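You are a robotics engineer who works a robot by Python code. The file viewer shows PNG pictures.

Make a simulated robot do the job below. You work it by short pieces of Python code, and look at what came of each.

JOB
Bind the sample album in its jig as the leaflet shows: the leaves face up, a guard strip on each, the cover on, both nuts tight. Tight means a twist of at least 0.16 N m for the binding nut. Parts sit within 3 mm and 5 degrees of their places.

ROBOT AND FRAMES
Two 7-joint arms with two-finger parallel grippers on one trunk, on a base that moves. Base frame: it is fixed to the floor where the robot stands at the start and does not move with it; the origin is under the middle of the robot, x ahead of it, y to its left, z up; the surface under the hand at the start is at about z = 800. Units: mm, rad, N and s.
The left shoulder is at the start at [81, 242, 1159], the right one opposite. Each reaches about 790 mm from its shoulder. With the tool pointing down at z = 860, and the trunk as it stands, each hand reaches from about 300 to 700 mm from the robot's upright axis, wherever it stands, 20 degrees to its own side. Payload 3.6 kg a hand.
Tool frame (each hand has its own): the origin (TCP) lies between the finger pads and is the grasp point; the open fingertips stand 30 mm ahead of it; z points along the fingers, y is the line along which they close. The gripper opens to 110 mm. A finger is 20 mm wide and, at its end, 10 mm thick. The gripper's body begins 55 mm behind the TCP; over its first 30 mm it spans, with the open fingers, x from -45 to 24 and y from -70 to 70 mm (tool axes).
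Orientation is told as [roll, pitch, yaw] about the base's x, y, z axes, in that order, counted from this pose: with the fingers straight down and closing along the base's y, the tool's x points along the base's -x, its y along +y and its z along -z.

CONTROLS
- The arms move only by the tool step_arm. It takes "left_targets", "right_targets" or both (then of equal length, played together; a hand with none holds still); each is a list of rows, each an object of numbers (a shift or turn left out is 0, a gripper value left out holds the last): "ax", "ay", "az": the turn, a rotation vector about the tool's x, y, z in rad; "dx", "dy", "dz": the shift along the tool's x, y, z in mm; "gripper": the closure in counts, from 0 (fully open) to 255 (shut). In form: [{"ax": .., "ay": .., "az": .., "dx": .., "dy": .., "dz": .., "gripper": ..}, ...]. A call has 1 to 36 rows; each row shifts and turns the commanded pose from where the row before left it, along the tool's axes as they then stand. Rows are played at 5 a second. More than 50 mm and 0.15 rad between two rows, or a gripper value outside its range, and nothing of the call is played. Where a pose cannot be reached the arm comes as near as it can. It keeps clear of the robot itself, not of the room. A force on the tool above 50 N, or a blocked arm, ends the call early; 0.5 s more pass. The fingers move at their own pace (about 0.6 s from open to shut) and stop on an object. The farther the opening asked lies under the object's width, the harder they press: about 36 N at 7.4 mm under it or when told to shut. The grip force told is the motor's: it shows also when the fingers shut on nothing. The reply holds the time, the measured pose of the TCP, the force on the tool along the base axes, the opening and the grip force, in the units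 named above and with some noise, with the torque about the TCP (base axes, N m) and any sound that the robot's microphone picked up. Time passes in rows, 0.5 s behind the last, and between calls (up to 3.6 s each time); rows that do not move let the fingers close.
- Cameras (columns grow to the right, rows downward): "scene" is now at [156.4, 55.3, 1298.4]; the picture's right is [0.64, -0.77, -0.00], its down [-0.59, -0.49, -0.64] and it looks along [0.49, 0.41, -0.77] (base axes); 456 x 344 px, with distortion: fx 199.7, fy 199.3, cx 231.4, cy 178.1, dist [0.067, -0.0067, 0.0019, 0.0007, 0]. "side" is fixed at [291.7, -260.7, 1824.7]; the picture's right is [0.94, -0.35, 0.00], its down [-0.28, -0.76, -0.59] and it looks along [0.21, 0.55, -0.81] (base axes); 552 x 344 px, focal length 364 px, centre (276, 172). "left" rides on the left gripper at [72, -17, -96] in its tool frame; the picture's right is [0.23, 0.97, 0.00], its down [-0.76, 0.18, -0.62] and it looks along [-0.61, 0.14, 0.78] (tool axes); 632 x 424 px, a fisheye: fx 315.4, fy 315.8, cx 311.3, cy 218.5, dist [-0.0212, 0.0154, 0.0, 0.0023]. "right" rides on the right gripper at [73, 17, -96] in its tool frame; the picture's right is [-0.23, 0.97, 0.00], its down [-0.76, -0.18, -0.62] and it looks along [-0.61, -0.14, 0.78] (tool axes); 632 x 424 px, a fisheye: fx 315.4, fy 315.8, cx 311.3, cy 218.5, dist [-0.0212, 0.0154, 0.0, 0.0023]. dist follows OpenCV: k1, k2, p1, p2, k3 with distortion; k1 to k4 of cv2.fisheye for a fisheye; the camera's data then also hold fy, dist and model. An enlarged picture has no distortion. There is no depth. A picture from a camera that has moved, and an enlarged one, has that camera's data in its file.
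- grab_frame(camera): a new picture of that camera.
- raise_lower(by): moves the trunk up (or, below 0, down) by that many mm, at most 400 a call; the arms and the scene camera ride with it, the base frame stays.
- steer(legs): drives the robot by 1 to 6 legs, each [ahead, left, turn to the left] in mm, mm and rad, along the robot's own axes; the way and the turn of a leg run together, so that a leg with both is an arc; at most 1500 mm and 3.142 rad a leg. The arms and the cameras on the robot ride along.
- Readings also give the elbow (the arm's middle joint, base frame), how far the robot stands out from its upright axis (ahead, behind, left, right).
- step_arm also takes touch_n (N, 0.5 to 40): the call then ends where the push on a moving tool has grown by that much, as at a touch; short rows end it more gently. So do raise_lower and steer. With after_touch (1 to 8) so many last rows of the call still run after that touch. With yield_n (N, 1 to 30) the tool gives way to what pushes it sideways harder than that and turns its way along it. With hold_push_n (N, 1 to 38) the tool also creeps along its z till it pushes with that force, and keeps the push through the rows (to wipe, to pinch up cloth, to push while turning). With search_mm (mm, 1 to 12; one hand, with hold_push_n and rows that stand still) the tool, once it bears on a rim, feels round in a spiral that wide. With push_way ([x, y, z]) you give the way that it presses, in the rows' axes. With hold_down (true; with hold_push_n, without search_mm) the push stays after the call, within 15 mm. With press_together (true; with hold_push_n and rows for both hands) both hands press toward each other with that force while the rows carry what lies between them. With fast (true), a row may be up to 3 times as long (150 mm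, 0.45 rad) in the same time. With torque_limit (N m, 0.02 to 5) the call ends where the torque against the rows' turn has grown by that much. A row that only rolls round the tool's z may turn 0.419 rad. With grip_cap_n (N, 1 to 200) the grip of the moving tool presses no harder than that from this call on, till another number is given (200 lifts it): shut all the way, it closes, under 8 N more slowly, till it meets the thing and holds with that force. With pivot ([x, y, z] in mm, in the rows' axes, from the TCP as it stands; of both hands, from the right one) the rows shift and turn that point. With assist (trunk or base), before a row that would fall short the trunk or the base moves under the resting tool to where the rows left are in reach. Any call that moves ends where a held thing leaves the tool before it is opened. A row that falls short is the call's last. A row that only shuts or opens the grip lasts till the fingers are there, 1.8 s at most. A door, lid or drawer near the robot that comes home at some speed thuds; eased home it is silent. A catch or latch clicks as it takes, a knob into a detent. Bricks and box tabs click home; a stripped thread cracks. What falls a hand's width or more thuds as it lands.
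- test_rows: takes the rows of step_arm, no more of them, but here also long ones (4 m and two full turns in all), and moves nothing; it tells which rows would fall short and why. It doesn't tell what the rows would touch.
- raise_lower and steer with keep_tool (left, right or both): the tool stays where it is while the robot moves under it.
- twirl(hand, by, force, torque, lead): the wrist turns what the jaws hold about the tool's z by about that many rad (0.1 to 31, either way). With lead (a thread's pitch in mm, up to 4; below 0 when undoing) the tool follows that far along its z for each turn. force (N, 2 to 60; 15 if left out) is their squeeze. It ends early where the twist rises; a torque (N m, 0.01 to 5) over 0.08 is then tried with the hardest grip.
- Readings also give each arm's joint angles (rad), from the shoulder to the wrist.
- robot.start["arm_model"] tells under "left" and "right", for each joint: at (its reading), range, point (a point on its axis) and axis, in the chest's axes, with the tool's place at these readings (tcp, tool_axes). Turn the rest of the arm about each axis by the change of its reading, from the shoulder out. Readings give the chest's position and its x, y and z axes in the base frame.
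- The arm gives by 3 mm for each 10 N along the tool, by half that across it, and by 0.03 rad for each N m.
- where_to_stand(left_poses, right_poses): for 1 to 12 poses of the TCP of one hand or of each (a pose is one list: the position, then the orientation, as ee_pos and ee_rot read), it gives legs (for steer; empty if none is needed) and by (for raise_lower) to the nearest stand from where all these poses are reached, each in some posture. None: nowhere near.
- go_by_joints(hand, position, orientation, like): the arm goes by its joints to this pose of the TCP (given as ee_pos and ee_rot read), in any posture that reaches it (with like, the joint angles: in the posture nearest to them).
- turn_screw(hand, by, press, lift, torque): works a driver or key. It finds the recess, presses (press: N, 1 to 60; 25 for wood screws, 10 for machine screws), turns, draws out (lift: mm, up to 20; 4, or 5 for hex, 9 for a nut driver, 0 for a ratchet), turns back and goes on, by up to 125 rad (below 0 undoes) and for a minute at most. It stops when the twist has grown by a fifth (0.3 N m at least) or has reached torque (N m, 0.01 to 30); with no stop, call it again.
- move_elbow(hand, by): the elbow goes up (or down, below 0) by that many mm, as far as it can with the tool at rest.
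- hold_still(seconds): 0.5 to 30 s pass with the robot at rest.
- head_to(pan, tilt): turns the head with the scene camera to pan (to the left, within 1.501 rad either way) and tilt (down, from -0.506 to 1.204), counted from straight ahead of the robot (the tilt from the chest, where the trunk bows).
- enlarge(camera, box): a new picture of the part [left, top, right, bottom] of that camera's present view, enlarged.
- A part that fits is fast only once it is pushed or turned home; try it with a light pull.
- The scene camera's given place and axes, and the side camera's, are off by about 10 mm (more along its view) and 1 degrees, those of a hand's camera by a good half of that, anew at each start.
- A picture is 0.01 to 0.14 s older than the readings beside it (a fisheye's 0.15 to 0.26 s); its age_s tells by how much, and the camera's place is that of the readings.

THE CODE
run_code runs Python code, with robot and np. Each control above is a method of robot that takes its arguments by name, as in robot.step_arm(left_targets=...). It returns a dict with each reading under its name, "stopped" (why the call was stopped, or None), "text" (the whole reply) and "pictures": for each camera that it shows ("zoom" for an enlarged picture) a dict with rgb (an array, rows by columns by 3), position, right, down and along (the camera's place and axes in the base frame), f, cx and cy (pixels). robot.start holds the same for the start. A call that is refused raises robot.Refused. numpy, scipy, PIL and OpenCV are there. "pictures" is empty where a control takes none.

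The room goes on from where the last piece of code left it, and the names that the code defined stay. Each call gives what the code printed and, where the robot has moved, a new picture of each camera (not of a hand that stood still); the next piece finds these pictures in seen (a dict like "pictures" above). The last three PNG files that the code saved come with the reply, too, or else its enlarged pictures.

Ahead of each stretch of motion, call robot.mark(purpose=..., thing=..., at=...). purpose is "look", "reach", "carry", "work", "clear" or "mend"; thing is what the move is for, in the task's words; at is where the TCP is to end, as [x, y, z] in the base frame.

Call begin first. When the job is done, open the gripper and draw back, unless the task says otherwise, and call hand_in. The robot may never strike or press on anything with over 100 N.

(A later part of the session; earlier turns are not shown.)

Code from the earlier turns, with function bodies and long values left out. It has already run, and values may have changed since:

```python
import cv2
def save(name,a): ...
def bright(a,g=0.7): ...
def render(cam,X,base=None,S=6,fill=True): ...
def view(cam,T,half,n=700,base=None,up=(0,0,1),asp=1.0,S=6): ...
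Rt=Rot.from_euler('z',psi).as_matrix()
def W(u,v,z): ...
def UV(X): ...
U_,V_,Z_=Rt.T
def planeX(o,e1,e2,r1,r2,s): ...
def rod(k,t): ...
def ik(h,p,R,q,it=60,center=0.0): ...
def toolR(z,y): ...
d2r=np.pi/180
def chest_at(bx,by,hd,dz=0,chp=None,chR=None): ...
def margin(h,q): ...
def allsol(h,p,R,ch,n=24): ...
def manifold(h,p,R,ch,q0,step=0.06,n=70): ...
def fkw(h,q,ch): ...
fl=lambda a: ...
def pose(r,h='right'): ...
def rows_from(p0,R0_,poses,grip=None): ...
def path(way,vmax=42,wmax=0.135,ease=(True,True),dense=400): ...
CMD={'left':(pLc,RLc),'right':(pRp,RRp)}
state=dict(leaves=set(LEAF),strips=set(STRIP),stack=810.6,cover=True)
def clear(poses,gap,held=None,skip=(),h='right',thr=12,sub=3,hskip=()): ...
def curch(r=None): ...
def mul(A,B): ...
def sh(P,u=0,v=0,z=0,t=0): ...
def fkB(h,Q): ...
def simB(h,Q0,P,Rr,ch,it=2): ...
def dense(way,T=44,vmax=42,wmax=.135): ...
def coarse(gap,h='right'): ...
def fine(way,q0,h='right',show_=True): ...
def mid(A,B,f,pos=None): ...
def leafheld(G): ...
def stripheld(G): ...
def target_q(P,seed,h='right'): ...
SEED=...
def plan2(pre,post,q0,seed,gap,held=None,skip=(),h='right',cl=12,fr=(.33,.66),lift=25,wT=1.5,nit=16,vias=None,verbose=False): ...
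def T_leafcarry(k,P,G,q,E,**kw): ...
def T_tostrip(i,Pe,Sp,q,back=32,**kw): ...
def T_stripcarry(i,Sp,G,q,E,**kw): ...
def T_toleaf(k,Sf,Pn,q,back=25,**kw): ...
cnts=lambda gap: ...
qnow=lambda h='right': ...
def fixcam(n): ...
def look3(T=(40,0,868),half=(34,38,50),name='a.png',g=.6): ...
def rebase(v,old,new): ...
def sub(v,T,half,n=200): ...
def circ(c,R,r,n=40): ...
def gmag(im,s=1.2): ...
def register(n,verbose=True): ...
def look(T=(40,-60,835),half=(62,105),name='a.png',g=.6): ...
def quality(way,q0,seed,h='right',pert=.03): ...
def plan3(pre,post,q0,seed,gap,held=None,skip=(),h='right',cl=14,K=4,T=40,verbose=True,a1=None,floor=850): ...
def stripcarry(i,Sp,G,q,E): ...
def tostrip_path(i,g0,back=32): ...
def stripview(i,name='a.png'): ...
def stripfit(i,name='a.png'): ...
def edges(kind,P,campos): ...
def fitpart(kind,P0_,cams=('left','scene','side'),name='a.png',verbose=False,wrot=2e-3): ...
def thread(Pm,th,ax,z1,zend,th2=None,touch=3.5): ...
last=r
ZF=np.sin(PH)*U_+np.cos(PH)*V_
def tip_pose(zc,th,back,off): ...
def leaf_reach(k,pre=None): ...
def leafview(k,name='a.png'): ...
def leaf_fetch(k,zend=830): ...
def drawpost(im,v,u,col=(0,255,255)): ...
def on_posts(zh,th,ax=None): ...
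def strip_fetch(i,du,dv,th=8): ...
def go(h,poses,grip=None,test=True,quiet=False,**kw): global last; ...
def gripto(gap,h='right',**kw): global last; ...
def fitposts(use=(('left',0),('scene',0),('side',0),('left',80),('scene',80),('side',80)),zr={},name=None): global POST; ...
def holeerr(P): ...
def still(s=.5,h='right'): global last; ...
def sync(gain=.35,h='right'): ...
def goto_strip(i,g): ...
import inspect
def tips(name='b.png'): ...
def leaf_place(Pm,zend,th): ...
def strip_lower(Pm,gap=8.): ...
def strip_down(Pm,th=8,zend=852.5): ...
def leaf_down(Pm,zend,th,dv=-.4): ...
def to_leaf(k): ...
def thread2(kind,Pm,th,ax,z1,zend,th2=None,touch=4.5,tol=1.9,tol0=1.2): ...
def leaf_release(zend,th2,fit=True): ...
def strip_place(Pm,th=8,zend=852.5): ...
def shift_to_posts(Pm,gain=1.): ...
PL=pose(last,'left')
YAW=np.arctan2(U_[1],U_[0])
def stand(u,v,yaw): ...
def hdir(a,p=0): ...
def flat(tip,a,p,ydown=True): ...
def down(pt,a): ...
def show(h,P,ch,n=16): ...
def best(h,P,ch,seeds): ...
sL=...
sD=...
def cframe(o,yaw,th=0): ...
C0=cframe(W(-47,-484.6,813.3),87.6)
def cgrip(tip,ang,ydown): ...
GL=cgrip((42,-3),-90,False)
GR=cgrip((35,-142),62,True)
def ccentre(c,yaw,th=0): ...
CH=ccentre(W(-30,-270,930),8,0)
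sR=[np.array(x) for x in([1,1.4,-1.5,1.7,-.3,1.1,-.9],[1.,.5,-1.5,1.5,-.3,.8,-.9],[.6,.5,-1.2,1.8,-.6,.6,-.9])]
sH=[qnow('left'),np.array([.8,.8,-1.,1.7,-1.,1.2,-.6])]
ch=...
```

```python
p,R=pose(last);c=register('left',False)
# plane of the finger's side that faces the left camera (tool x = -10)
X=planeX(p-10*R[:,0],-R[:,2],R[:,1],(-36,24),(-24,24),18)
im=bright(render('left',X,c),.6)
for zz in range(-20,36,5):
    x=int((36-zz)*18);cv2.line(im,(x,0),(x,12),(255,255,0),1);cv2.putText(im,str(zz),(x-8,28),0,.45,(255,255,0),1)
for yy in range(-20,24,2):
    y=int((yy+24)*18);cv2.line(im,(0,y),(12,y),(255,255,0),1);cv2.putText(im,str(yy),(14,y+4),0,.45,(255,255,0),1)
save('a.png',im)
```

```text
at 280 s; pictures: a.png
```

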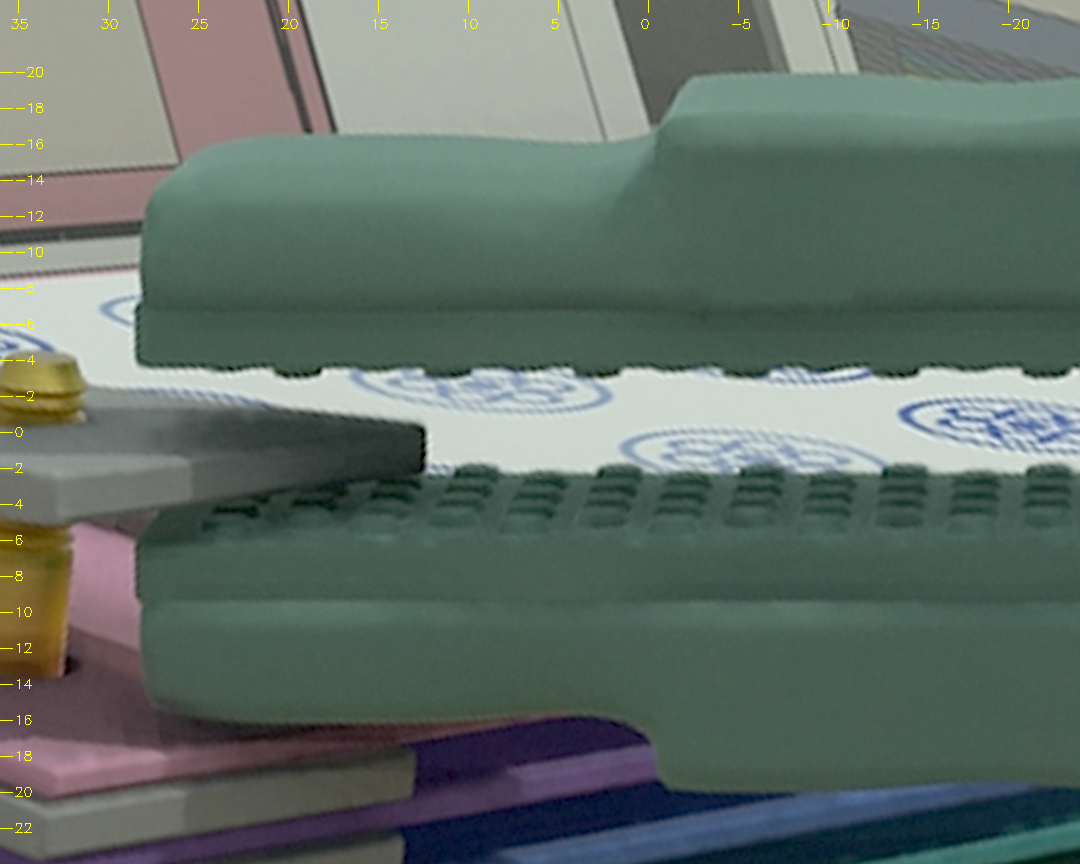

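```python
VCH=None
def curch(r=None):
    if VCH is not None: return VCH
    r=r or last;return np.array(r['chest position']),np.array(r['chest axes']).T
CH_NOW=curch();ST2=(-425,-345,-16)
b2=W(ST2[0],ST2[1],0);hd2=YAW+ST2[2]*d2r;b1=np.array([-18.9,334.3,0]);hd1=.765
Rd=rod(Z_,hd2-hd1)
to2=lambda P:(b2+Rd@(P[0]-b1),Rd@P[1])     # where a robot-fixed pose is after the drive
to1=lambda P:(b1+Rd.T@(P[0]-b2),Rd.T@P[1])
CH2=to2(CH_NOW);VCH=CH2
for ang in(62,75,90):
    GR=cgrip((40,-142),ang,True);P=mul(on_posts(862,10),GR)
    M=manifold('right',P[0],P[1],CH2,sR[1])
    print(ang,[(round(margin('right',q).min(),2),q.round(2).tolist(),UV(ps[3]).round().tolist()) for q,ps in M[::6]])
```

```text
62 [(np.float64(0.06), [0.45, -0.34, -0.9, 1.35, 1.03, -0.63, -2.33], [-287.0, -510.0, 889.0]), (np.float64(0.15), [0.59, -0.25, -1.08, 1.35, 0.97, -0.47, -2.12], [-258.0, -542.0, 895.0]), (np.float64(0.2), [0.71, -0.2, -1.22, 1.35, 0.85, -0.36, -1.88], [-233.0, -564.0, 906.0]), (np.float64(0.23), [0.8, -0.17, -1.33, 1.35, 0.67, -0.28, -1.61], [-215.0, -576.0, 919.0]), (np.float64(0.24), [0.87, -0.16, -1.41, 1.35, 0.47, -0.24, -1.33], [-202.0, -584.0, 929.0]), (np.float64(0.25), [0.92, -0.15, -1.47, 1.35, 0.25, -0.22, -1.06], [-191.0, -589.0, 939.0]), (np.float64(0.25), [0.97, -0.15, -1.53, 1.35, 0.04, -0.22, -0.78], [-182.0, -592.0, 948.0]), (np.float64(0.26), [1.02, -0.15, -1.59, 1.35, -0.17, -0.22, -0.5], [-174.0, -595.0, 958.0]), (np.float64(0.25), [1.08, -0.15, -1.65, 1.35, -0.37, -0.25, -0.21], [-164.0, -597.0, 969.0]), (np.float64(0.24), [1.14, -0.16, -1.74, 1.35, -0.55, -0.29, 0.08], [-153.0, -597.0, 985.0]), (np.float64(0.22), [1.24, -0.18, -1.84, 1.35, -0.67, -0.36, 0.38], [-140.0, -595.0, 1006.0]), (np.float64(0.18), [1.35, -0.22, -1.98, 1.35, -0.73, -0.47, 0.66], [-126.0,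 -588.0, 1035.0]), (np.float64(0.12), [1.48, -0.28, -2.14, 1.35, -0.71, -0.61, 0.91], [-115.0, -573.0, 1068.0])]
75 [(np.float64(0.05), [1.6, -0.35, -2.29, 1.2, 1.49, 0.58, -1.72], [-109.0, -558.0, 1099.0]), (np.float64(0.14), [1.47, -0.26, -2.1, 1.2, 1.31, 0.4, -1.66], [-115.0, -579.0, 1067.0]), (np.float64(0.19), [1.38, -0.22, -1.96, 1.2, 1.07, 0.27, -1.51], [-123.0, -589.0, 1042.0]), (np.float64(0.21), [1.31, -0.19, -1.87, 1.2, 0.8, 0.2, -1.3], [-130.0, -593.0, 1027.0]), (np.float64(0.22), [1.27, -0.18, -1.81, 1.2, 0.54, 0.17, -1.08], [-135.0, -595.0, 1016.0]), (np.float64(0.23), [1.24, -0.18, -1.77, 1.2, 0.27, 0.15, -0.85], [-139.0, -596.0, 1009.0]), (np.float64(0.23), [1.21, -0.17, -1.73, 1.2, -0.0, 0.15, -0.61], [-142.0, -596.0, 1002.0]), (np.float64(0.23), [1.18, -0.17, -1.69, 1.2, -0.28, 0.15, -0.38], [-146.0, -596.0, 996.0]), (np.float64(0.24), [1.15, -0.16, -1.65, 1.2, -0.55, 0.16, -0.16], [-151.0, -596.0, 989.0]), (np.float64(0.24), [1.11, -0.16, -1.6, 1.2, -0.83, 0.19, 0.05], [-156.0, -595.0, 980.0]), (np.float64(0.24), [1.06, -0.16, -1.52, 1.2, -1.12, 0.25, 0.23], [-165.0, -592.0, 968.0]), (np.float64(0.23), [0.97, -0.17, -1.4, 1.2, -1.41, 0.35, 0.34], [-180.0, -585.0, 951.0]), (np.float64(0.2), [0.85, -0.2, -1.24, 1.2, -1.67, 0.5, 0.35], [-200.0, -571.0, 932.0]), (np.float64(0.15), [0.73, -0.26, -1.06, 1.2, -1.89, 0.66, 0.29], [-223.0, -550.0, 916.0]), (np.float64(0.07), [0.61, -0.33, -0.89, 1.2, -2.1, 0.83, 0.19], [-246.0, -524.0, 907.0])]
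90 [(np.float64(0.05), [1.45, -0.35, -2.11, 0.88, 0.32, 0.73, -0.83], [-120.0, -553.0, 1063.0]), (np.float64(0.09), [1.38, -0.31, -1.96, 0.88, 0.05, 0.69, -0.69], [-125.0, -560.0, 1046.0]), (np.float64(0.11), [1.3, -0.29, -1.81, 0.88, -0.24, 0.68, -0.54], [-131.0, -564.0, 1029.0]), (np.float64(0.13), [1.23, -0.28, -1.67, 0.88, -0.52, 0.7, -0.4], [-139.0, -564.0, 1013.0]), (np.float64(0.13), [1.14, -0.27, -1.51, 0.87, -0.81, 0.75, -0.29], [-149.0, -562.0, 996.0]), (np.float64(0.12), [1.06, -0.29, -1.35, 0.87, -1.1, 0.82, -0.2], [-161.0, -556.0, 980.0]), (np.float64(0.09), [0.97, -0.31, -1.17, 0.87, -1.38, 0.92, -0.16], [-174.0, -545.0, 966.0])]
at 280 s; pictures: none, as the robot has not moved
```

```python
def setstand(u,v,yaw):
    global ST2,b2,hd2,Rd,CH2
    ST2=(u,v,yaw);b2=W(u,v,0);hd2=YAW+yaw*d2r;Rd=rod(Z_,hd2-hd1);CH2=to2(CH_NOW)
setstand(-470,-430,-8)
APICK=8
GL=cgrip((44,-2),APICK-87.6,False);GR=cgrip((42,-141),92,True)
CH1=ccentre(W(0,0,945),32,0)       # hand-over, as it would be at stand 1
VCH=CH_NOW
for nm,h,P,sd in(('hoR','right',mul(CH1,GR),sR[0]),('plR','right',mul(on_posts(862,10),GR),sR[0]),('hoL','left',mul(CH1,GL),sH[1])):
    M=manifold(h,P[0],P[1],CH_NOW,sd);print(nm,UV(P[0]).round())
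    for q,ps in M[::max(1,len(M)//8)]: print('    %.2f'%margin(h,q).min(),q.round(2),UV(ps[3]).round())
P=flat(W(-44,-442,812),APICK,10,False);M=manifold('left',P[0],P[1],CH2,sL[0]);print('pick')
for q,ps in M[::max(1,len(M)//8)]: print('    %.2f'%margin('left',q).min(),q.round(2),UV(ps[3]).round())
```

```text
hoR [ 52. -78. 945.]
    0.06 [ 1.87  1.06 -2.51  1.64  0.09  1.4  -1.32] [  59. -405. 1157.]
    0.52 [ 1.56  1.17 -2.05  1.64 -0.13  1.31 -1.09] [  44. -436. 1120.]
    0.88 [ 1.19  1.21 -1.57  1.64 -0.33  1.29 -0.92] [  29. -451. 1087.]
    0.88 [ 0.83  1.17 -1.09  1.64 -0.54  1.3  -0.76] [  12. -460. 1053.]
    0.88 [ 0.52  1.05 -0.63  1.64 -0.82  1.37 -0.58] [ -13. -460. 1009.]
    0.88 [ 0.35  0.83 -0.24  1.64 -1.19  1.55 -0.42] [ -46. -440.  953.]
    0.88 [ 0.32  0.56  0.06  1.64 -1.61  1.85 -0.36] [ -81. -393.  903.]
    0.65 [ 0.36  0.32  0.29  1.64 -2.03  2.21 -0.44] [-105. -333.  876.]
    0.28 [ 0.43  0.14  0.47  1.64 -2.46  2.58 -0.66] [-117. -282.  870.]
plR [  43. -167.  891.]
    0.05 [ 1.8   1.56 -2.52  2.    0.38  0.78 -1.4 ] [ -29. -534. 1137.]
    0.51 [ 1.25  1.56 -1.96  2.    0.37  0.77 -1.39] [ -30. -535. 1136.]
    0.51 [ 0.7   1.56 -1.41  2.    0.36  0.77 -1.38] [ -31. -536. 1135.]
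    0.51 [ 0.15  1.56 -0.86  2.    0.35  0.77 -1.38] [ -32. -536. 1134.]
    0.51 [-0.39  1.55 -0.3   2.    0.33  0.75 -1.35] [ -35. -538. 1131.]
    0.51 [-0.6   1.36  0.04  2.   -0.04  0.68 -0.99] [ -70. -557. 1093.]
    0.51 [-0.53  1.11  0.15  2.   -0.6   0.72 -0.53] [-116. -562. 1037.]
    0.51 [-0.41  0.81  0.28  2.   -1.16  0.97 -0.21] [-168. -539.  969.]
    0.51 [-0.25  0.46  0.45  2.   -1.65  1.39 -0.12] [-213. -472.  899.]
hoL [-55.  86. 945.]
    0.08 [ 1.85  0.3  -2.49  1.74  1.15  1.04 -1.79] [-334.  329. 1169.]
    0.48 [ 1.58  0.52 -2.08  1.74  0.86  0.65 -1.51] [-388.  358. 1101.]
    0.77 [ 1.34  0.59 -1.75  1.74  0.4   0.46 -1.09] [-420.  356. 1048.]
    0.77 [ 1.15  0.6  -1.5   1.74 -0.14  0.41 -0.62] [-439.  344. 1009.]
    0.77 [ 0.96  0.57 -1.25  1.74 -0.7   0.47 -0.19] [-454.  324.  971.]
    0.77 [ 0.73  0.46 -0.93  1.74 -1.25  0.68  0.1 ] [-466.  281.  924.]
    0.64 [ 0.51  0.24 -0.57  1.74 -1.73  1.06  0.14] [-464.  207.  878.]
    0.33 [ 0.38 -0.07 -0.25  1.74 -2.15  1.49 -0.02] [-438.  118.  861.]
pick
    0.05 [-0.34 -0.35 -0.55  1.8  -1.71 -0.81  0.11] [-492. -309.  896.]
    0.23 [-0.21 -0.17 -0.7   1.8  -1.41 -1.07  0.12] [-459. -266.  869.]
    0.38 [-0.06 -0.02 -0.88  1.8  -1.15 -1.35  0.2 ] [-414. -229.  852.]
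    0.49 [ 0.11  0.09 -1.06  1.8  -0.89 -1.63  0.33] [-363. -203.  846.]
    0.57 [ 0.28  0.17 -1.24  1.8  -0.64 -1.88  0.5 ] [-312. -188.  850.]
    0.61 [ 0.44  0.21 -1.42  1.8  -0.37 -2.13  0.7 ] [-266. -183.  861.]
    0.51 [ 0.59  0.22 -1.58  1.8  -0.09 -2.36  0.93] [-226. -185.  876.]
    0.29 [ 0.72  0.21 -1.72  1.8   0.2  -2.57  1.18] [-194. -192.  892.]
    0.08 [ 0.82  0.19 -1.83  1.8   0.5  -2.78  1.45] [-171. -201.  907.]
at 280 s; pictures: none, as the robot has not moved
```

```python
src=inspect.getsource(plan3).replace("np.maximum(925-el[...,2],0)/30","np.maximum((925 if h=='right' else 800)-el[...,2],0)/30")
import linecache
def redefine(src,name):
    fn='<'+name+'>';linecache.cache[fn]=(len(src),None,src.splitlines(True),fn);exec(compile(src,fn,'exec'),globals())
redefine(src,'plan3')
state['stack']=848.8
VCH=CH2;L0=to2(pose(last,'left'));print('left after drive',UV(L0[0]).round())
SEED['Lp']=np.array([0.,0.02,-.95,1.8,-1.05,-1.45,.25])
PRE=flat(W(-72,-444,818),APICK,11,False)
wL=plan3([L0],[sh(PRE,t=-25,z=4),PRE],qnow('left'),SEED['Lp'],30,skip=('lefthand',),h='left',cl=16)
qPre=fine(wL,qnow('left'),'left');print(quality(wL,qnow('left'),SEED['Lp'],'left'))
pp=path(wL,vmax=38,wmax=.125);print(len(pp),clear(pp,np.interp(np.arange(len(pp)),[0,8],[110,20]),h='left',skip=('lefthand',),thr=14))
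def vtest(h,start,poses):
    rows=rows_from(*to1(start),[to1(p) for p in poses]);return robot.test_rows(**{h+'_targets':rows})['text']
print(vtest('left',L0,pp))
```

```text
left after drive [-109. -406.  900.]
  plan3 cost 15.4 its 10 smin 0.16 [[-120, -448, 894], [-188, -506, 885], [-229, -513, 897], [-209, -474, 876], [-156, -447, 844]]
  rows 26 margins [0.52 0.19 1.54 0.2  0.4  1.46 1.5 ] dq/row 0.45 elb zmin 858 end [-0.32 -0.21 -0.71  1.85 -1.51 -1.03  0.11]
(np.float64(8.920658392210177), (np.float64(0.19), np.float64(0.47), np.float64(0.48), 26))
28 {('finger', 'table'): (-3.0, 27), ('finger', 'cover'): (5.8, 27)}
left hand would fall short: row 8, 9, 10, 11, 22, 23, 24, 25, 26, 27, 28 (row 8: the arm would meet the robot's body; short by 6.0 mm and 0.035 rad; another posture of the arm reaches the last pose; with assist the robot looks for a place from which the rows are in reach)
at 280 s; pictures: scene, side
```

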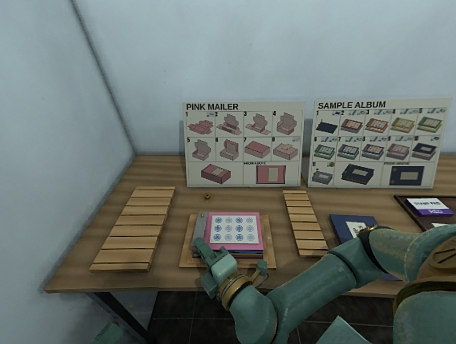

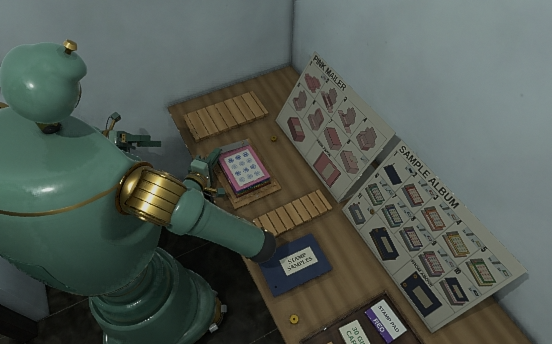

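```python
APICK=0
PRE=flat(W(-72,-444,821),APICK,11,False)
for st in((-550,-480,-10),(-550,-560,0),(-540,-640,8)):
    setstand(*st);VCH=CH2;L0=to2(pose(last,'left'));print(st,'left after drive',UV(L0[0]).round())
    M=manifold('left',PRE[0],PRE[1],CH2,sL[0])
    for q,ps in M[::max(1,len(M)//6)]: print('    %.2f'%margin('left',q).min(),q.round(2),UV(ps[3]).round())
    SEED['Lp']=min((q for q,ps in M),key=lambda q:abs(q[2]+.55))
    wL=plan3([L0],[sh(PRE,t=-25,z=4),PRE],qnow('left'),SEED['Lp'],30,skip=('lefthand',),h='left',cl=16)
    qPre=fine(wL,qnow('left'),'left');pp=path(wL,vmax=38,wmax=.125)
    print(vtest('left',L0,pp))
```

```text
(-550, -480, -10) left after drive [-188. -469.  900.]
    0.07 [-0.32 -0.33 -0.3   1.99 -1.29 -0.41 -0.47] [-558. -349.  888.]
    0.45 [-0.14  0.05 -0.59  1.99 -1.04 -0.93 -0.14] [-499. -248.  854.]
    0.53 [ 0.14  0.34 -0.93  1.99 -0.74 -1.41  0.19] [-408. -182.  857.]
    0.53 [ 0.47  0.49 -1.32  1.99 -0.39 -1.82  0.55] [-317. -157.  886.]
    0.53 [ 0.81  0.5  -1.7   1.99 -0.   -2.18  0.95] [-242. -165.  927.]
    0.37 [ 1.1   0.43 -2.03  1.99  0.45 -2.5   1.4 ] [-186. -195.  972.]
    0.10 [ 1.32  0.28 -2.29  1.99  0.94 -2.77  1.9 ] [-150. -241. 1018.]
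  plan3 cost 16.1 its 12 smin 0.15 [[-254, -426, 896], [-305, -287, 953], [-219, -176, 1002], [-87, -240, 978], [-97, -377, 868]]
  rows 24 margins [0.45 0.38 1.8  0.2  0.78 1.09 1.68] dq/row 0.31 elb zmin 858 end [-0.18 -0.02 -0.52  1.99 -1.1  -0.82 -0.21]
every row is in reach
(-550, -560, 0) left after drive [-195. -486.  900.]
    0.05 [-0.3  -0.35 -0.17  2.02 -0.31 -0.24 -1.54] [-575. -435.  886.]
    0.26 [-0.24 -0.14 -0.32  2.02 -0.81 -0.41 -0.79] [-567. -375.  866.]
    0.49 [-0.04  0.25 -0.64  2.02 -0.84 -0.87 -0.18] [-512. -263.  855.]
    0.49 [ 0.31  0.53 -1.09  2.02 -0.6  -1.36  0.27] [-416. -186.  882.]
    0.49 [ 0.75  0.62 -1.6   2.02 -0.27 -1.77  0.69] [-322. -165.  932.]
    0.49 [ 1.16  0.52 -2.08  2.02  0.13 -2.13  1.17] [-241. -189.  991.]
    0.11 [ 1.46  0.29 -2.46  2.02  0.63 -2.43  1.71] [-184. -251. 1052.]
  plan3 cost 12.3 its 7 smin 0.15 [[-269, -471, 890], [-356, -389, 899], [-328, -269, 936], [-209, -284, 927], [-140, -384, 868]]
  rows 21 margins [0.45 0.4  2.07 0.23 0.78 0.98 1.32] dq/row 0.29 elb zmin 857 end [-0.18  0.02 -0.43  2.02 -0.89 -0.58 -0.5 ]
every row is in reach
(-540, -640, 8) left after drive [-199. -517.  900.]
    0.07 [-0.24 -0.34 -0.04  2.04  0.61 -0.4  -2.32] [-568. -509.  878.]
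    0.29 [-0.21 -0.11 -0.19  2.04 -0.01 -0.34 -1.56] [-576. -445.  862.]
    0.48 [-0.14  0.14 -0.37  2.04 -0.55 -0.47 -0.77] [-566. -371.  856.]
    0.48 [ 0.1   0.5  -0.75  2.04 -0.69 -0.87 -0.07] [-512. -263.  875.]
    0.48 [ 0.54  0.72 -1.32  2.04 -0.52 -1.31  0.42] [-422. -196.  927.]
    0.48 [ 1.05  0.7  -1.92  2.04 -0.24 -1.69  0.86] [-331. -187.  989.]
    0.14 [ 1.44  0.47 -2.43  2.04  0.16 -2.05  1.38] [-246. -231. 1055.]
  plan3 cost 11.6 its 8 smin 0.16 [[-274, -513, 889], [-373, -440, 896], [-352, -317, 939], [-230, -321, 923], [-153, -406, 870]]
  rows 20 margins [0.44 0.4  2.06 0.23 0.78 1.   1.26] dq/row 0.33 elb zmin 858 end [-0.08  0.28 -0.49  2.04 -0.67 -0.6  -0.46]
every row is in reach
at 280 s; pictures: scene, side
```

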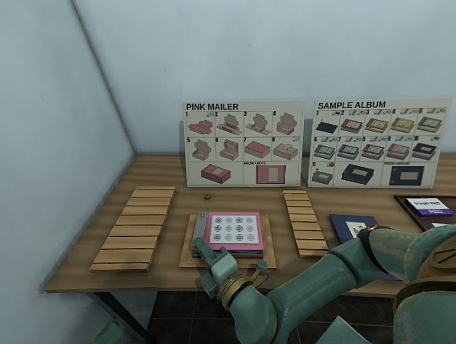

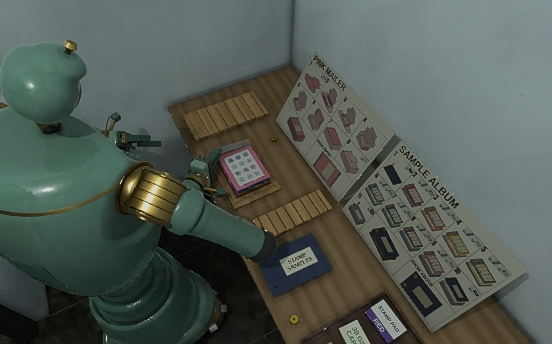

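```python
def simpath(way,q0,h,T=160):
    P,Rr=dense(way,T=T);Q,el,er=simB(h,q0,P[None],Rr[None],curch());return Q[0],el[0],er[0]
for st in((-550,-520,-5),(-550,-560,0),(-550,-600,0),(-540,-640,8),(-560,-620,-8)):
    setstand(*st);VCH=CH2;L0=to2(pose(last,'left'))
    wL=[L0,sh(PRE,t=-30,z=5),PRE]
    Q,el,er=simpath(wL,qnow('left'),'left');print(st,UV(L0[0]).round(),'q2 min %.2f'%Q[:,1].min(),'err %.3f'%er.max())
    qPre=fine(wL,qnow('left'),'left');pp=path(wL,vmax=38,wmax=.125)
    print('   ',vtest('left',L0,pp)[:200])
```

```text
(-550, -520, -5) [-190. -477.  900.] q2 min -0.99 err 0.000
  rows 14 margins [ 0.46 -0.59  2.35  0.18  0.68  1.46  2.34] dq/row 0.25 elb zmin 860 end [-0.33 -0.95  0.21  2.01 -2.08  0.51 -0.55]
    every row is in reach
(-550, -560, 0) [-195. -486.  900.] q2 min -0.93 err 0.000
  rows 14 margins [ 0.53 -0.53  2.32  0.18  0.61  1.46  2.34] dq/row 0.21 elb zmin 860 end [-0.27 -0.9   0.24  2.02 -2.25  0.6  -0.4 ]
    every row is in reach
(-550, -600, 0) [-195. -526.  900.] q2 min -0.87 err 0.000
  rows 14 margins [ 0.6  -0.46  2.23  0.16  0.52  1.46  2.34] dq/row 0.19 elb zmin 860 end [-0.21 -0.83  0.33  2.07 -2.34  0.68 -0.27]
    every row is in reach
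(-540, -640, 8) [-199. -517.  900.] q2 min -0.78 err 0.000
  rows 13 margins [ 0.68 -0.38  2.27  0.18  0.42  1.46  2.34] dq/row 0.16 elb zmin 860 end [-0.18 -0.76  0.3   2.04 -2.44  0.77 -0.2 ]
    every row is in reach
(-560, -620, -8) [-199. -596.  900.] q2 min -0.82 err 0.000
  rows 15 margins [ 0.61 -0.42  2.06  0.13  0.54  1.46  2.34] dq/row 0.17 elb zmin 860 end [-0.15 -0.77  0.51  2.14 -2.32  0.69 -0.14]
    every row is in reach
at 280 s; pictures: scene, side
```

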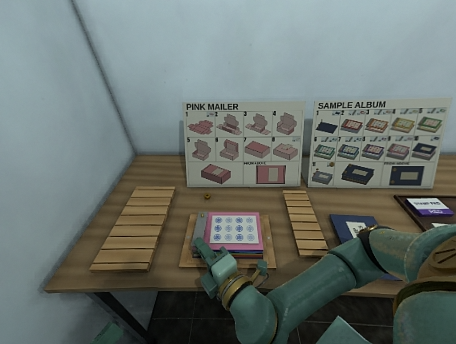

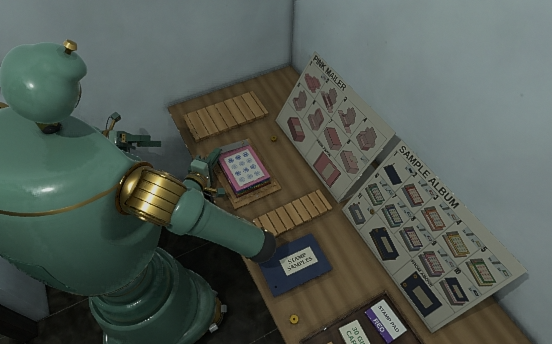

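```python
APICK=2
GL=cgrip((44,-2),APICK-87.6,False);GR=cgrip((42,-141),90,True)
CH1=ccentre(W(10,-70,945),36,0)
PRE=flat(W(-72,-444,821),APICK,11,False)
for st in((-545,-600,3),(-530,-660,10)):
    setstand(*st);VCH=CH2;L0=to2(pose(last,'left'))
    GRP=mul(sh(C0,z=6),GL);HO=to2(mul(CH1,GL))
    M1=sh(mid(GRP,HO,.25),z=45)
    seq=path([L0,sh(PRE,t=-30,z=5),PRE],vmax=38,wmax=.125)+[GRP]+path([GRP,sh(GRP,z=30),M1,HO],vmax=42,wmax=.135)
    print(st,len(seq),UV(HO[0]).round(),vtest('left',L0,seq[::1][:36])[:250])
VCH=None
A=CMD['right'];Bk=(A[0]-24*ZF+1.5*Z_,A[1]);SB=sh(mul(CH1,GR),t=-80)
print(UV(SB[0]).round(),UV(mul(CH1,GR)[0]).round(),UV(mul(CH1,GL)[0]).round())
SEED['Sb']=np.array([1.1,1.35,-1.5,1.7,-.3,1.35,-.85])
wS=plan3([A,Bk],[SB],qnow(),SEED['Sb'],40,cl=16)
print(quality(wS,qnow(),SEED['Sb']));fine(wS,qnow())
wD=[A,Bk,sh(mid(Bk,SB,.2),z=35),SB];print(quality(wD,qnow(),SEED['Sb']));fine(wD,qnow())
```

```text
(-545, -600, 3) 30 [-119. -687.  945.] every row is in reach
(-530, -660, 10) 29 [ -96. -695.  945.] every row is in reach
[ 113. -209.  945.] [  66. -144.  945.] [-49.  14. 945.]
  plan3 cost 7.8 its 5 smin 0.15 [[-57, -12, 891], [-1, 1, 917], [56, 18, 946], [82, -34, 935], [108, -157, 953]]
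(np.float64(4.6945491225464595), (np.float64(0.25), np.float64(0.08), np.float64(0.37), 17))
  rows 17 margins [1.61 1.15 0.98 0.15 2.25 0.95 1.82] dq/row 0.37 elb zmin 925 end [ 1.12  1.32 -1.51  1.31 -0.62  1.91 -1.18]
(np.float64(28.27348287860102), (np.float64(-0.23), np.float64(4.42), np.float64(0.51), 14))
  rows 14 margins [ 1.6   1.    1.05  0.08  0.22  0.95 -0.22] dq/row 0.51 elb zmin 924 end [ 1.01  1.32 -1.37  1.31 -2.56 -1.91  3.22]
at 280 s; pictures: scene, side
```

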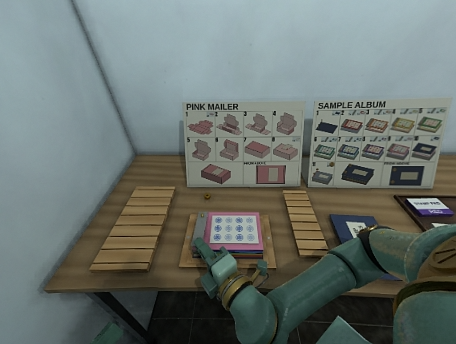

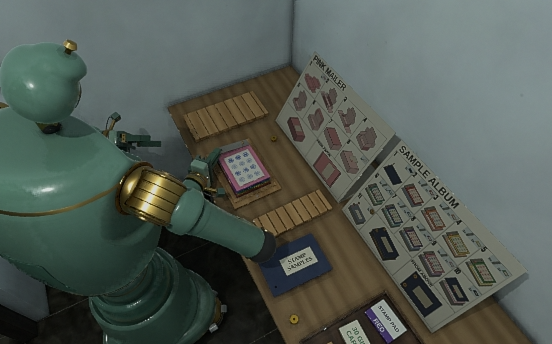

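```python
CH1=ccentre(W(0,-70,945),22,0)
setstand(-545,-600,3);VCH=CH2;L0=to2(pose(last,'left'))
GRP=mul(sh(C0,z=6),GL);HO=to2(mul(CH1,GL));M1=sh(mid(GRP,HO,.25),z=45)
seq=path([L0,sh(PRE,t=-30,z=5),PRE],vmax=38,wmax=.125)+[GRP]+path([GRP,sh(GRP,z=30),M1,HO],vmax=42,wmax=.135)
print(len(seq),UV(HO[0]).round(),vtest('left',L0,seq[:36])[:250])
VCH=None
P=mul(CH1,GL);M=manifold('left',P[0],P[1],CH_NOW,sH[1]);print(UV(P[0]).round())
for q,ps in M[::max(1,len(M)//7)]: print('    %.2f'%margin('left',q).min(),q.round(2),UV(ps[3]).round())
SB=sh(mul(CH1,GR),t=-70);print(UV(SB[0]).round())
SEED['Sb']=np.array([1.1,1.45,-1.5,1.7,-.3,1.4,-.9])
wS=plan3([A,Bk],[SB],qnow(),SEED['Sb'],40,cl=18)
print(quality(wS,qnow(),SEED['Sb']));qS=fine(wS,qnow())
p1=path(wS[1:],vmax=38,wmax=.125);gS=[8]*3+list(np.linspace(8,30,5)[1:])+[30]*(len(p1)-7)
print(clear(p1,gS,thr=16));print([UV(p[0]).round().tolist() for p in p1])
print(robot.test_rows(right_targets=rows_from(*A,[Bk]+p1))['text'])
# hand-over and on to the posts
print(fine([SB,mul(CH1,GR)],qS),fine([SB,mul(CH1,GR),mul(on_posts(895,8),GR),mul(on_posts(856,10),GR)],qS))
```

```text
31 [-102. -684.  945.] every row is in reach
[-37.  25. 945.]
    0.06 [ 0.47 -0.34 -0.14  1.53 -2.49  1.96 -0.34] [-375.   68.  887.]
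    0.31 [ 0.54 -0.09 -0.42  1.53 -2.05  1.59 -0.13] [-397.  136.  880.]
    0.54 [ 0.69  0.14 -0.73  1.53 -1.61  1.22 -0.05] [-407.  209.  899.]
    0.71 [ 0.9   0.3  -1.08  1.53 -1.13  0.92 -0.12] [-401.  269.  941.]
    0.78 [ 1.13  0.38 -1.41  1.53 -0.62  0.74 -0.36] [-385.  305.  990.]
    0.78 [ 1.34  0.38 -1.71  1.53 -0.11  0.7  -0.71] [-365.  322. 1037.]
    0.56 [ 1.55  0.32 -2.01  1.53  0.37  0.78 -1.09] [-338.  323. 1088.]
    0.22 [ 1.76  0.17 -2.35  1.53  0.77  1.02 -1.43] [-303.  300. 1145.]
[  63. -221.  945.]
  plan3 cost 7.3 its 3 smin 0.16 [[-58, -9, 890], [-10, 29, 919], [27, 32, 971], [41, -46, 955], [66, -156, 958]]
(np.float64(3.688354500788265), (np.float64(0.28), np.float64(0.1), np.float64(0.31), 17))
  rows 17 margins [1.6  0.99 0.97 0.18 2.25 1.19 1.79] dq/row 0.30 elb zmin 925 end [ 0.99  1.57 -1.56  1.71 -0.24  1.47 -1.21]
{('finger', 'stack'): (7.7, 0), ('cam', 'stack'): (13.3, 2)}
[[-53.0, -32.0, 871.0], [-57.0, -23.0, 879.0], [-58.0, -9.0, 890.0], [-52.0, 4.0, 897.0], [-38.0, 16.0, 905.0], [-14.0, 27.0, 917.0], [6.0, 36.0, 937.0], [19.0, 38.0, 957.0], [26.0, 34.0, 970.0], [29.0, 20.0, 969.0], [33.0, -11.0, 961.0], [40.0, -46.0, 955.0], [51.0, -80.0, 958.0], [60.0, -115.0, 959.0], [66.0, -151.0, 958.0], [66.0, -187.0, 953.0], [64.0, -210.0, 948.0], [63.0, -221.0, 945.0]]
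every row is in reach
  rows 4 margins [1.95 0.99 1.   0.66 2.63 1.39 1.79] dq/row 0.15 elb zmin 1125 end [ 1.01  1.5  -1.54  1.86 -0.13  1.19 -1.12]
  rows 8 margins [1.95 0.94 0.91 0.44 2.41 1.4  1.53] dq/row 0.26 elb zmin 1125 end [ 0.92  1.56 -1.66  2.01  0.45  0.76 -1.48]
[ 1.013  1.496 -1.543  1.858 -0.125  1.187 -1.116] [ 0.917  1.557 -1.656  2.008  0.449  0.758 -1.476]
at 280 s; pictures: scene, side
```

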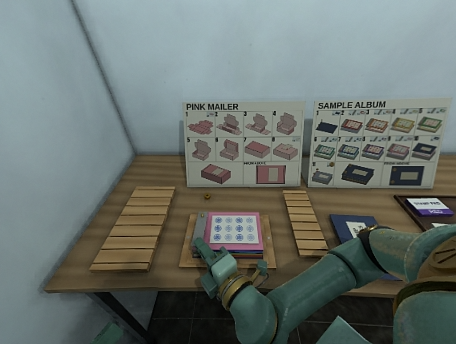

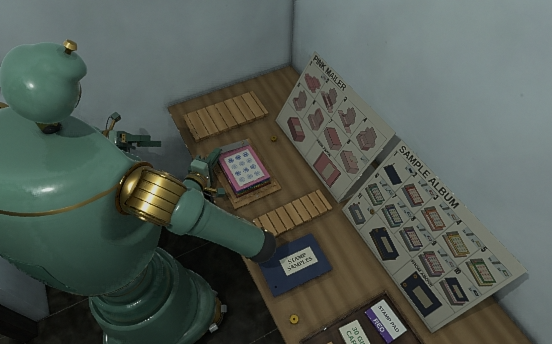

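```python
VCH=None;A=CMD['right']
robot.mark(purpose='clear',thing='guard strip',at=fl(Bk[0]))
r=go('right',path([A,(A[0]-5*ZF+.8*Z_,A[1]),Bk],vmax=11,ease=(True,False)))
look(T=(30,-20,835),half=(55,75),name='c.png')
```

```text
t=281.0  tcp [-50.7 -35.3 867.3] F [ 0.3 -0.2 -0.7] gap 8.0 q [ 0.44  0.76 -1.42  2.26 -0.6  -1.67  0.52] err [0.1 0.4 0.1] [ 0.002 -0.006 -0.002]
at 281 s; pictures: scene, right, side, c.png
```

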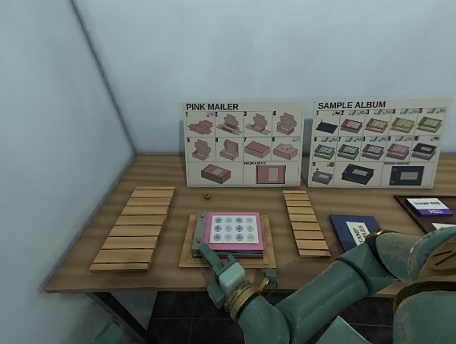

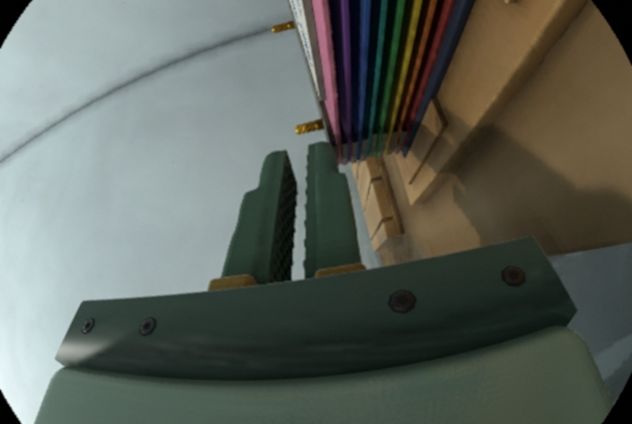

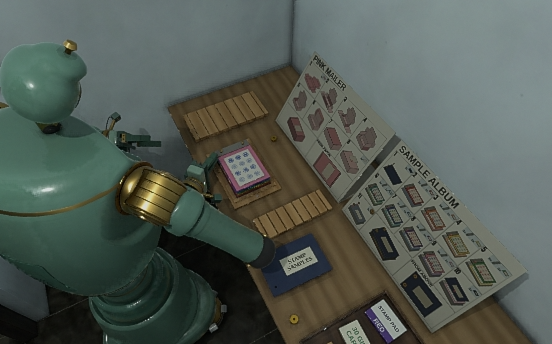

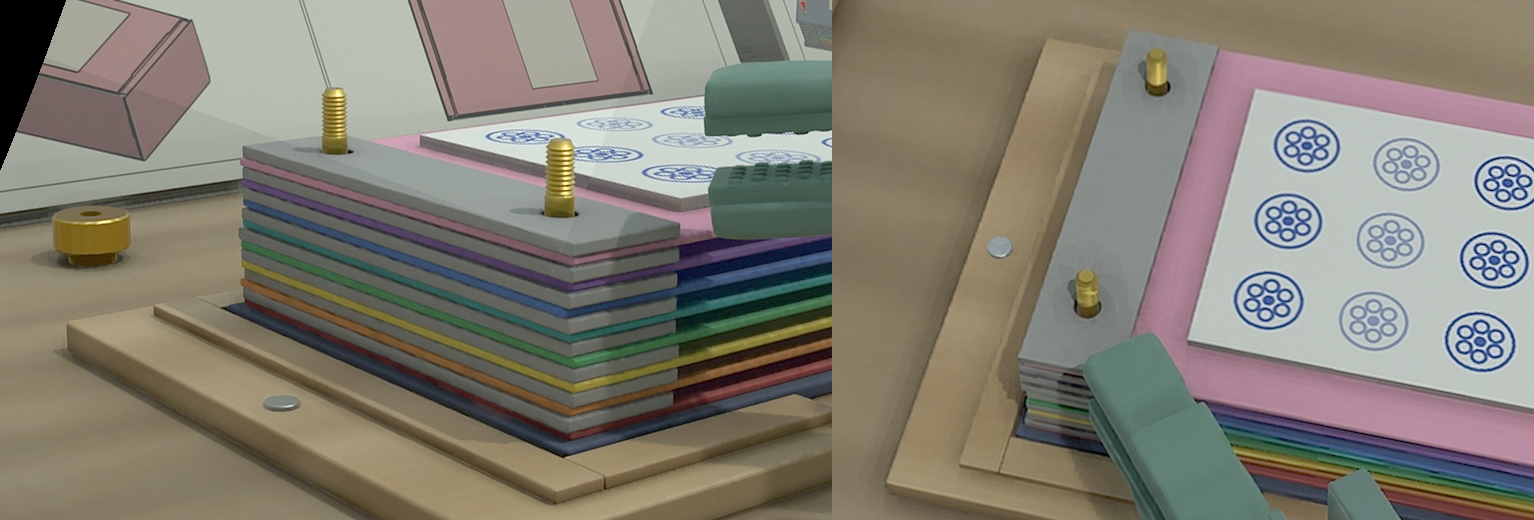

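```python
robot.mark(purpose='reach',thing='cover (right hand waits for the hand-over)',at=fl(SB[0]))
r=go('right',p1+[p1[-1]],grip=[None]*3+[cnts(x) for x in gS[3:]]+[cnts(30)])
fitposts()
c=register('left',False)
a=view('left',W(-30,-430,808),34,n=600,base=c,asp=2.6);b=view('left',W(203,4,808),16,n=400,base=c,asp=3.9)
save('a.png',bright(np.vstack([a['rgb'],b['rgb']]),.55))
```

```text
t=285.2  tcp [  60.4 -221.5  947.5] F [0.2 0.3 0.3] gap 30.2 q [ 0.92  1.58 -1.49  1.72 -0.23  1.47 -1.22] err [-2.6 -0.8  2.5] [ 0.003 -0.004 -0.003]
  posts u -0.59 v -0.40 -0.13 res [-0.01  0.05 -0.37 -0.13  0.27 -0.13]
at 285 s; pictures: scene, right, side, a.png
```

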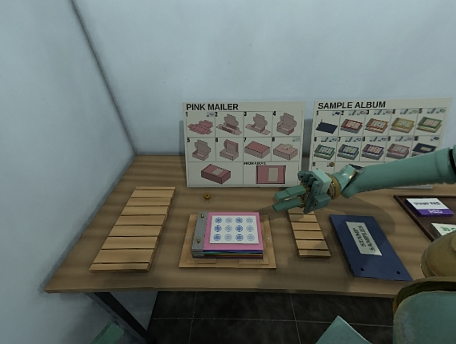

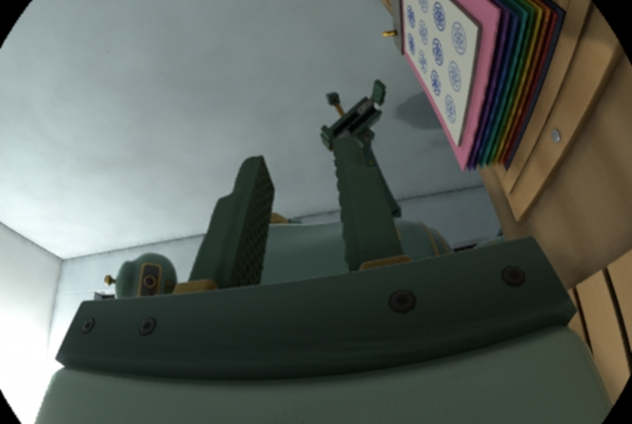

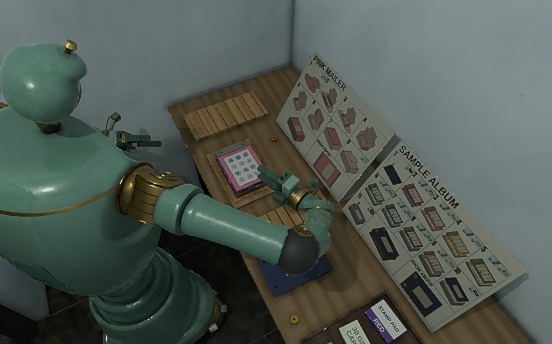

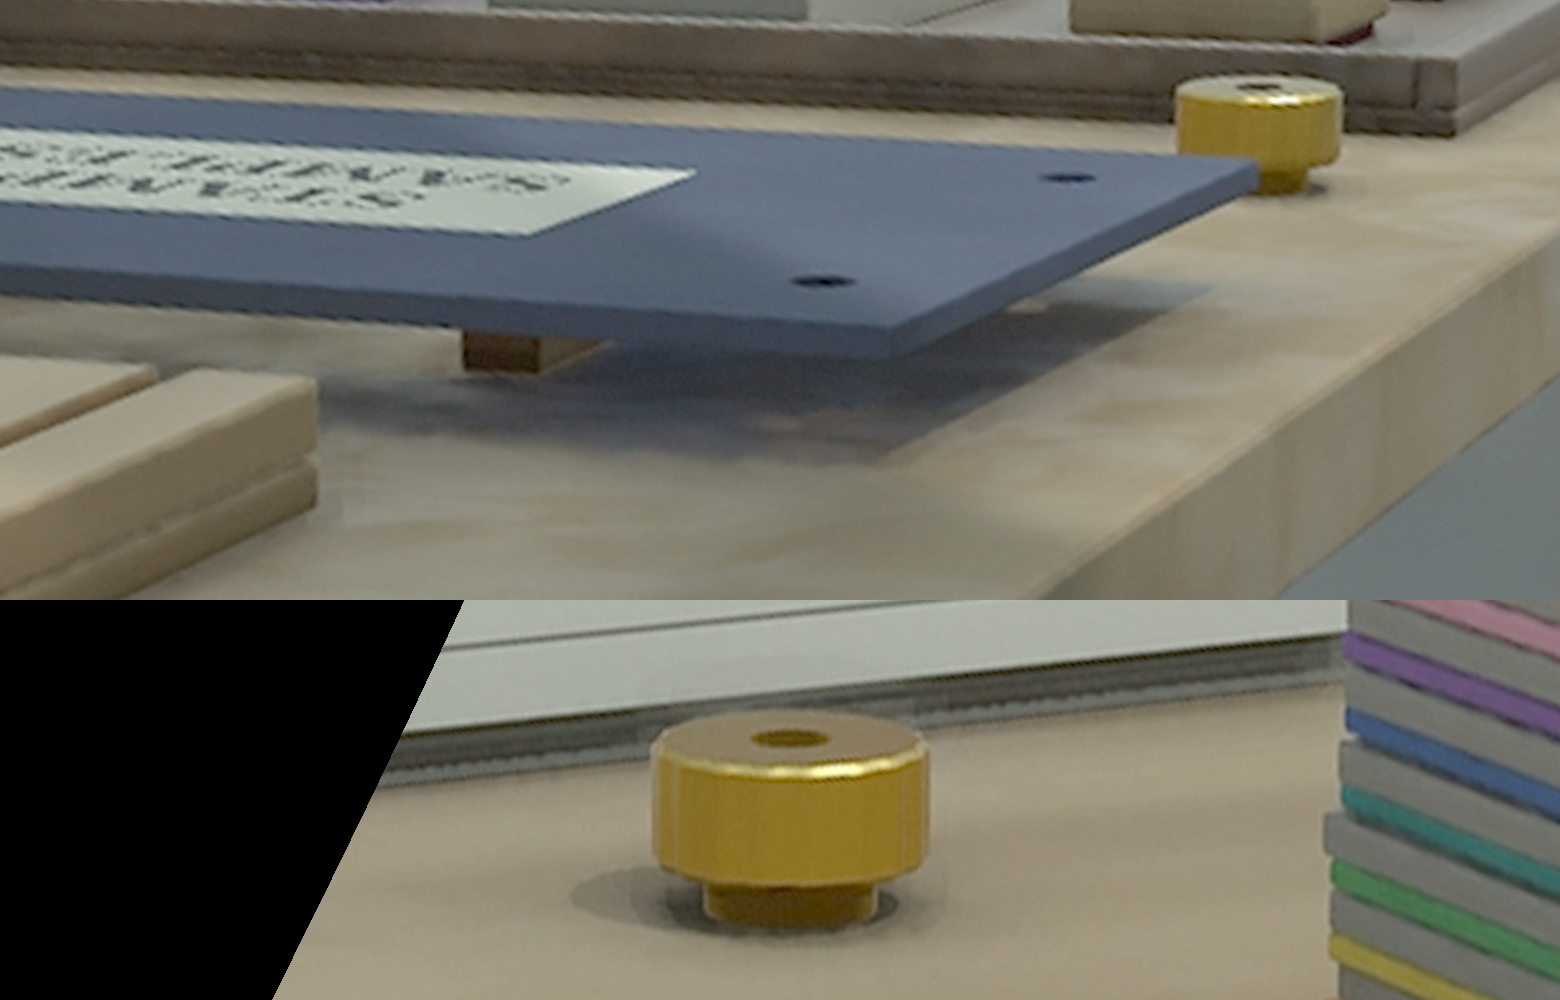

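```python
cs=register('scene',False);cd=fixcam('side');cl_=register('left',False)
def ortho(n,c,z,ur,vr,s=4): return render(n,planeX(W(0,0,z),V_,U_,vr,ur,s),c)
ims=[]
for z in(801,814.8):
    ims.append(np.hstack([ortho('scene',cs,z,(60,-100),(-350,-540)),ortho('side',cd,z,(60,-100),(-350,-540))]))
save('a.png',bright(np.vstack(ims),.6))
# hole and its light spot, by rays
a=view('left',W(-30,-430,808),34,n=600,base=cl_,asp=2.6)
def hit(cam,px,z):
    d=cam['along']+cam['right']*(px[0]-cam['cx'])/cam['f']+cam['down']*(px[1]-cam['cy'])/cam['f'];return UV(cam['position']+d*(z-cam['position'][2])/d[2])
print(a.keys())
for nm,px,zs in(('holeL',(822,281),(814.8,816)),('holeR',(1068,178),(814.8,816)),('spotL',(785,425),(800,801,802)),('spotR',(1028,305),(800,801,802)),('NL',(893,328),(814.8,816)),('batten',(541,374),(800,801,802)),('edge',(1300,385),(800,801,802))):
    print(nm,[hit(a,px,z).round(1).tolist() for z in zs])
```

```text
dict_keys(['position', 'right', 'down', 'along', 'f', 'cx', 'cy', 'rgb'])
holeL [[-43.4, -406.1, 814.8], [-45.7, -399.5, 816.0]]
holeR [[-47.0, -485.6, 814.8], [-49.3, -478.1, 816.0]]
spotL [[-41.6, -399.1, 800.0], [-43.3, -394.3, 801.0], [-45.0, -389.4, 802.0]]
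spotR [[-43.8, -480.0, 800.0], [-45.5, -474.5, 801.0], [-47.2, -469.0, 802.0]]
NL [[-59.9, -381.2, 814.8], [-62.1, -374.8, 816.0]]
batten [[-5.5, -418.2, 800.0], [-7.5, -413.3, 801.0], [-9.5, -408.3, 802.0]]
edge [[-88.1, -440.6, 800.0], [-89.5, -435.4, 801.0], [-90.8, -430.3, 802.0]]
at 285 s; pictures: a.png
```

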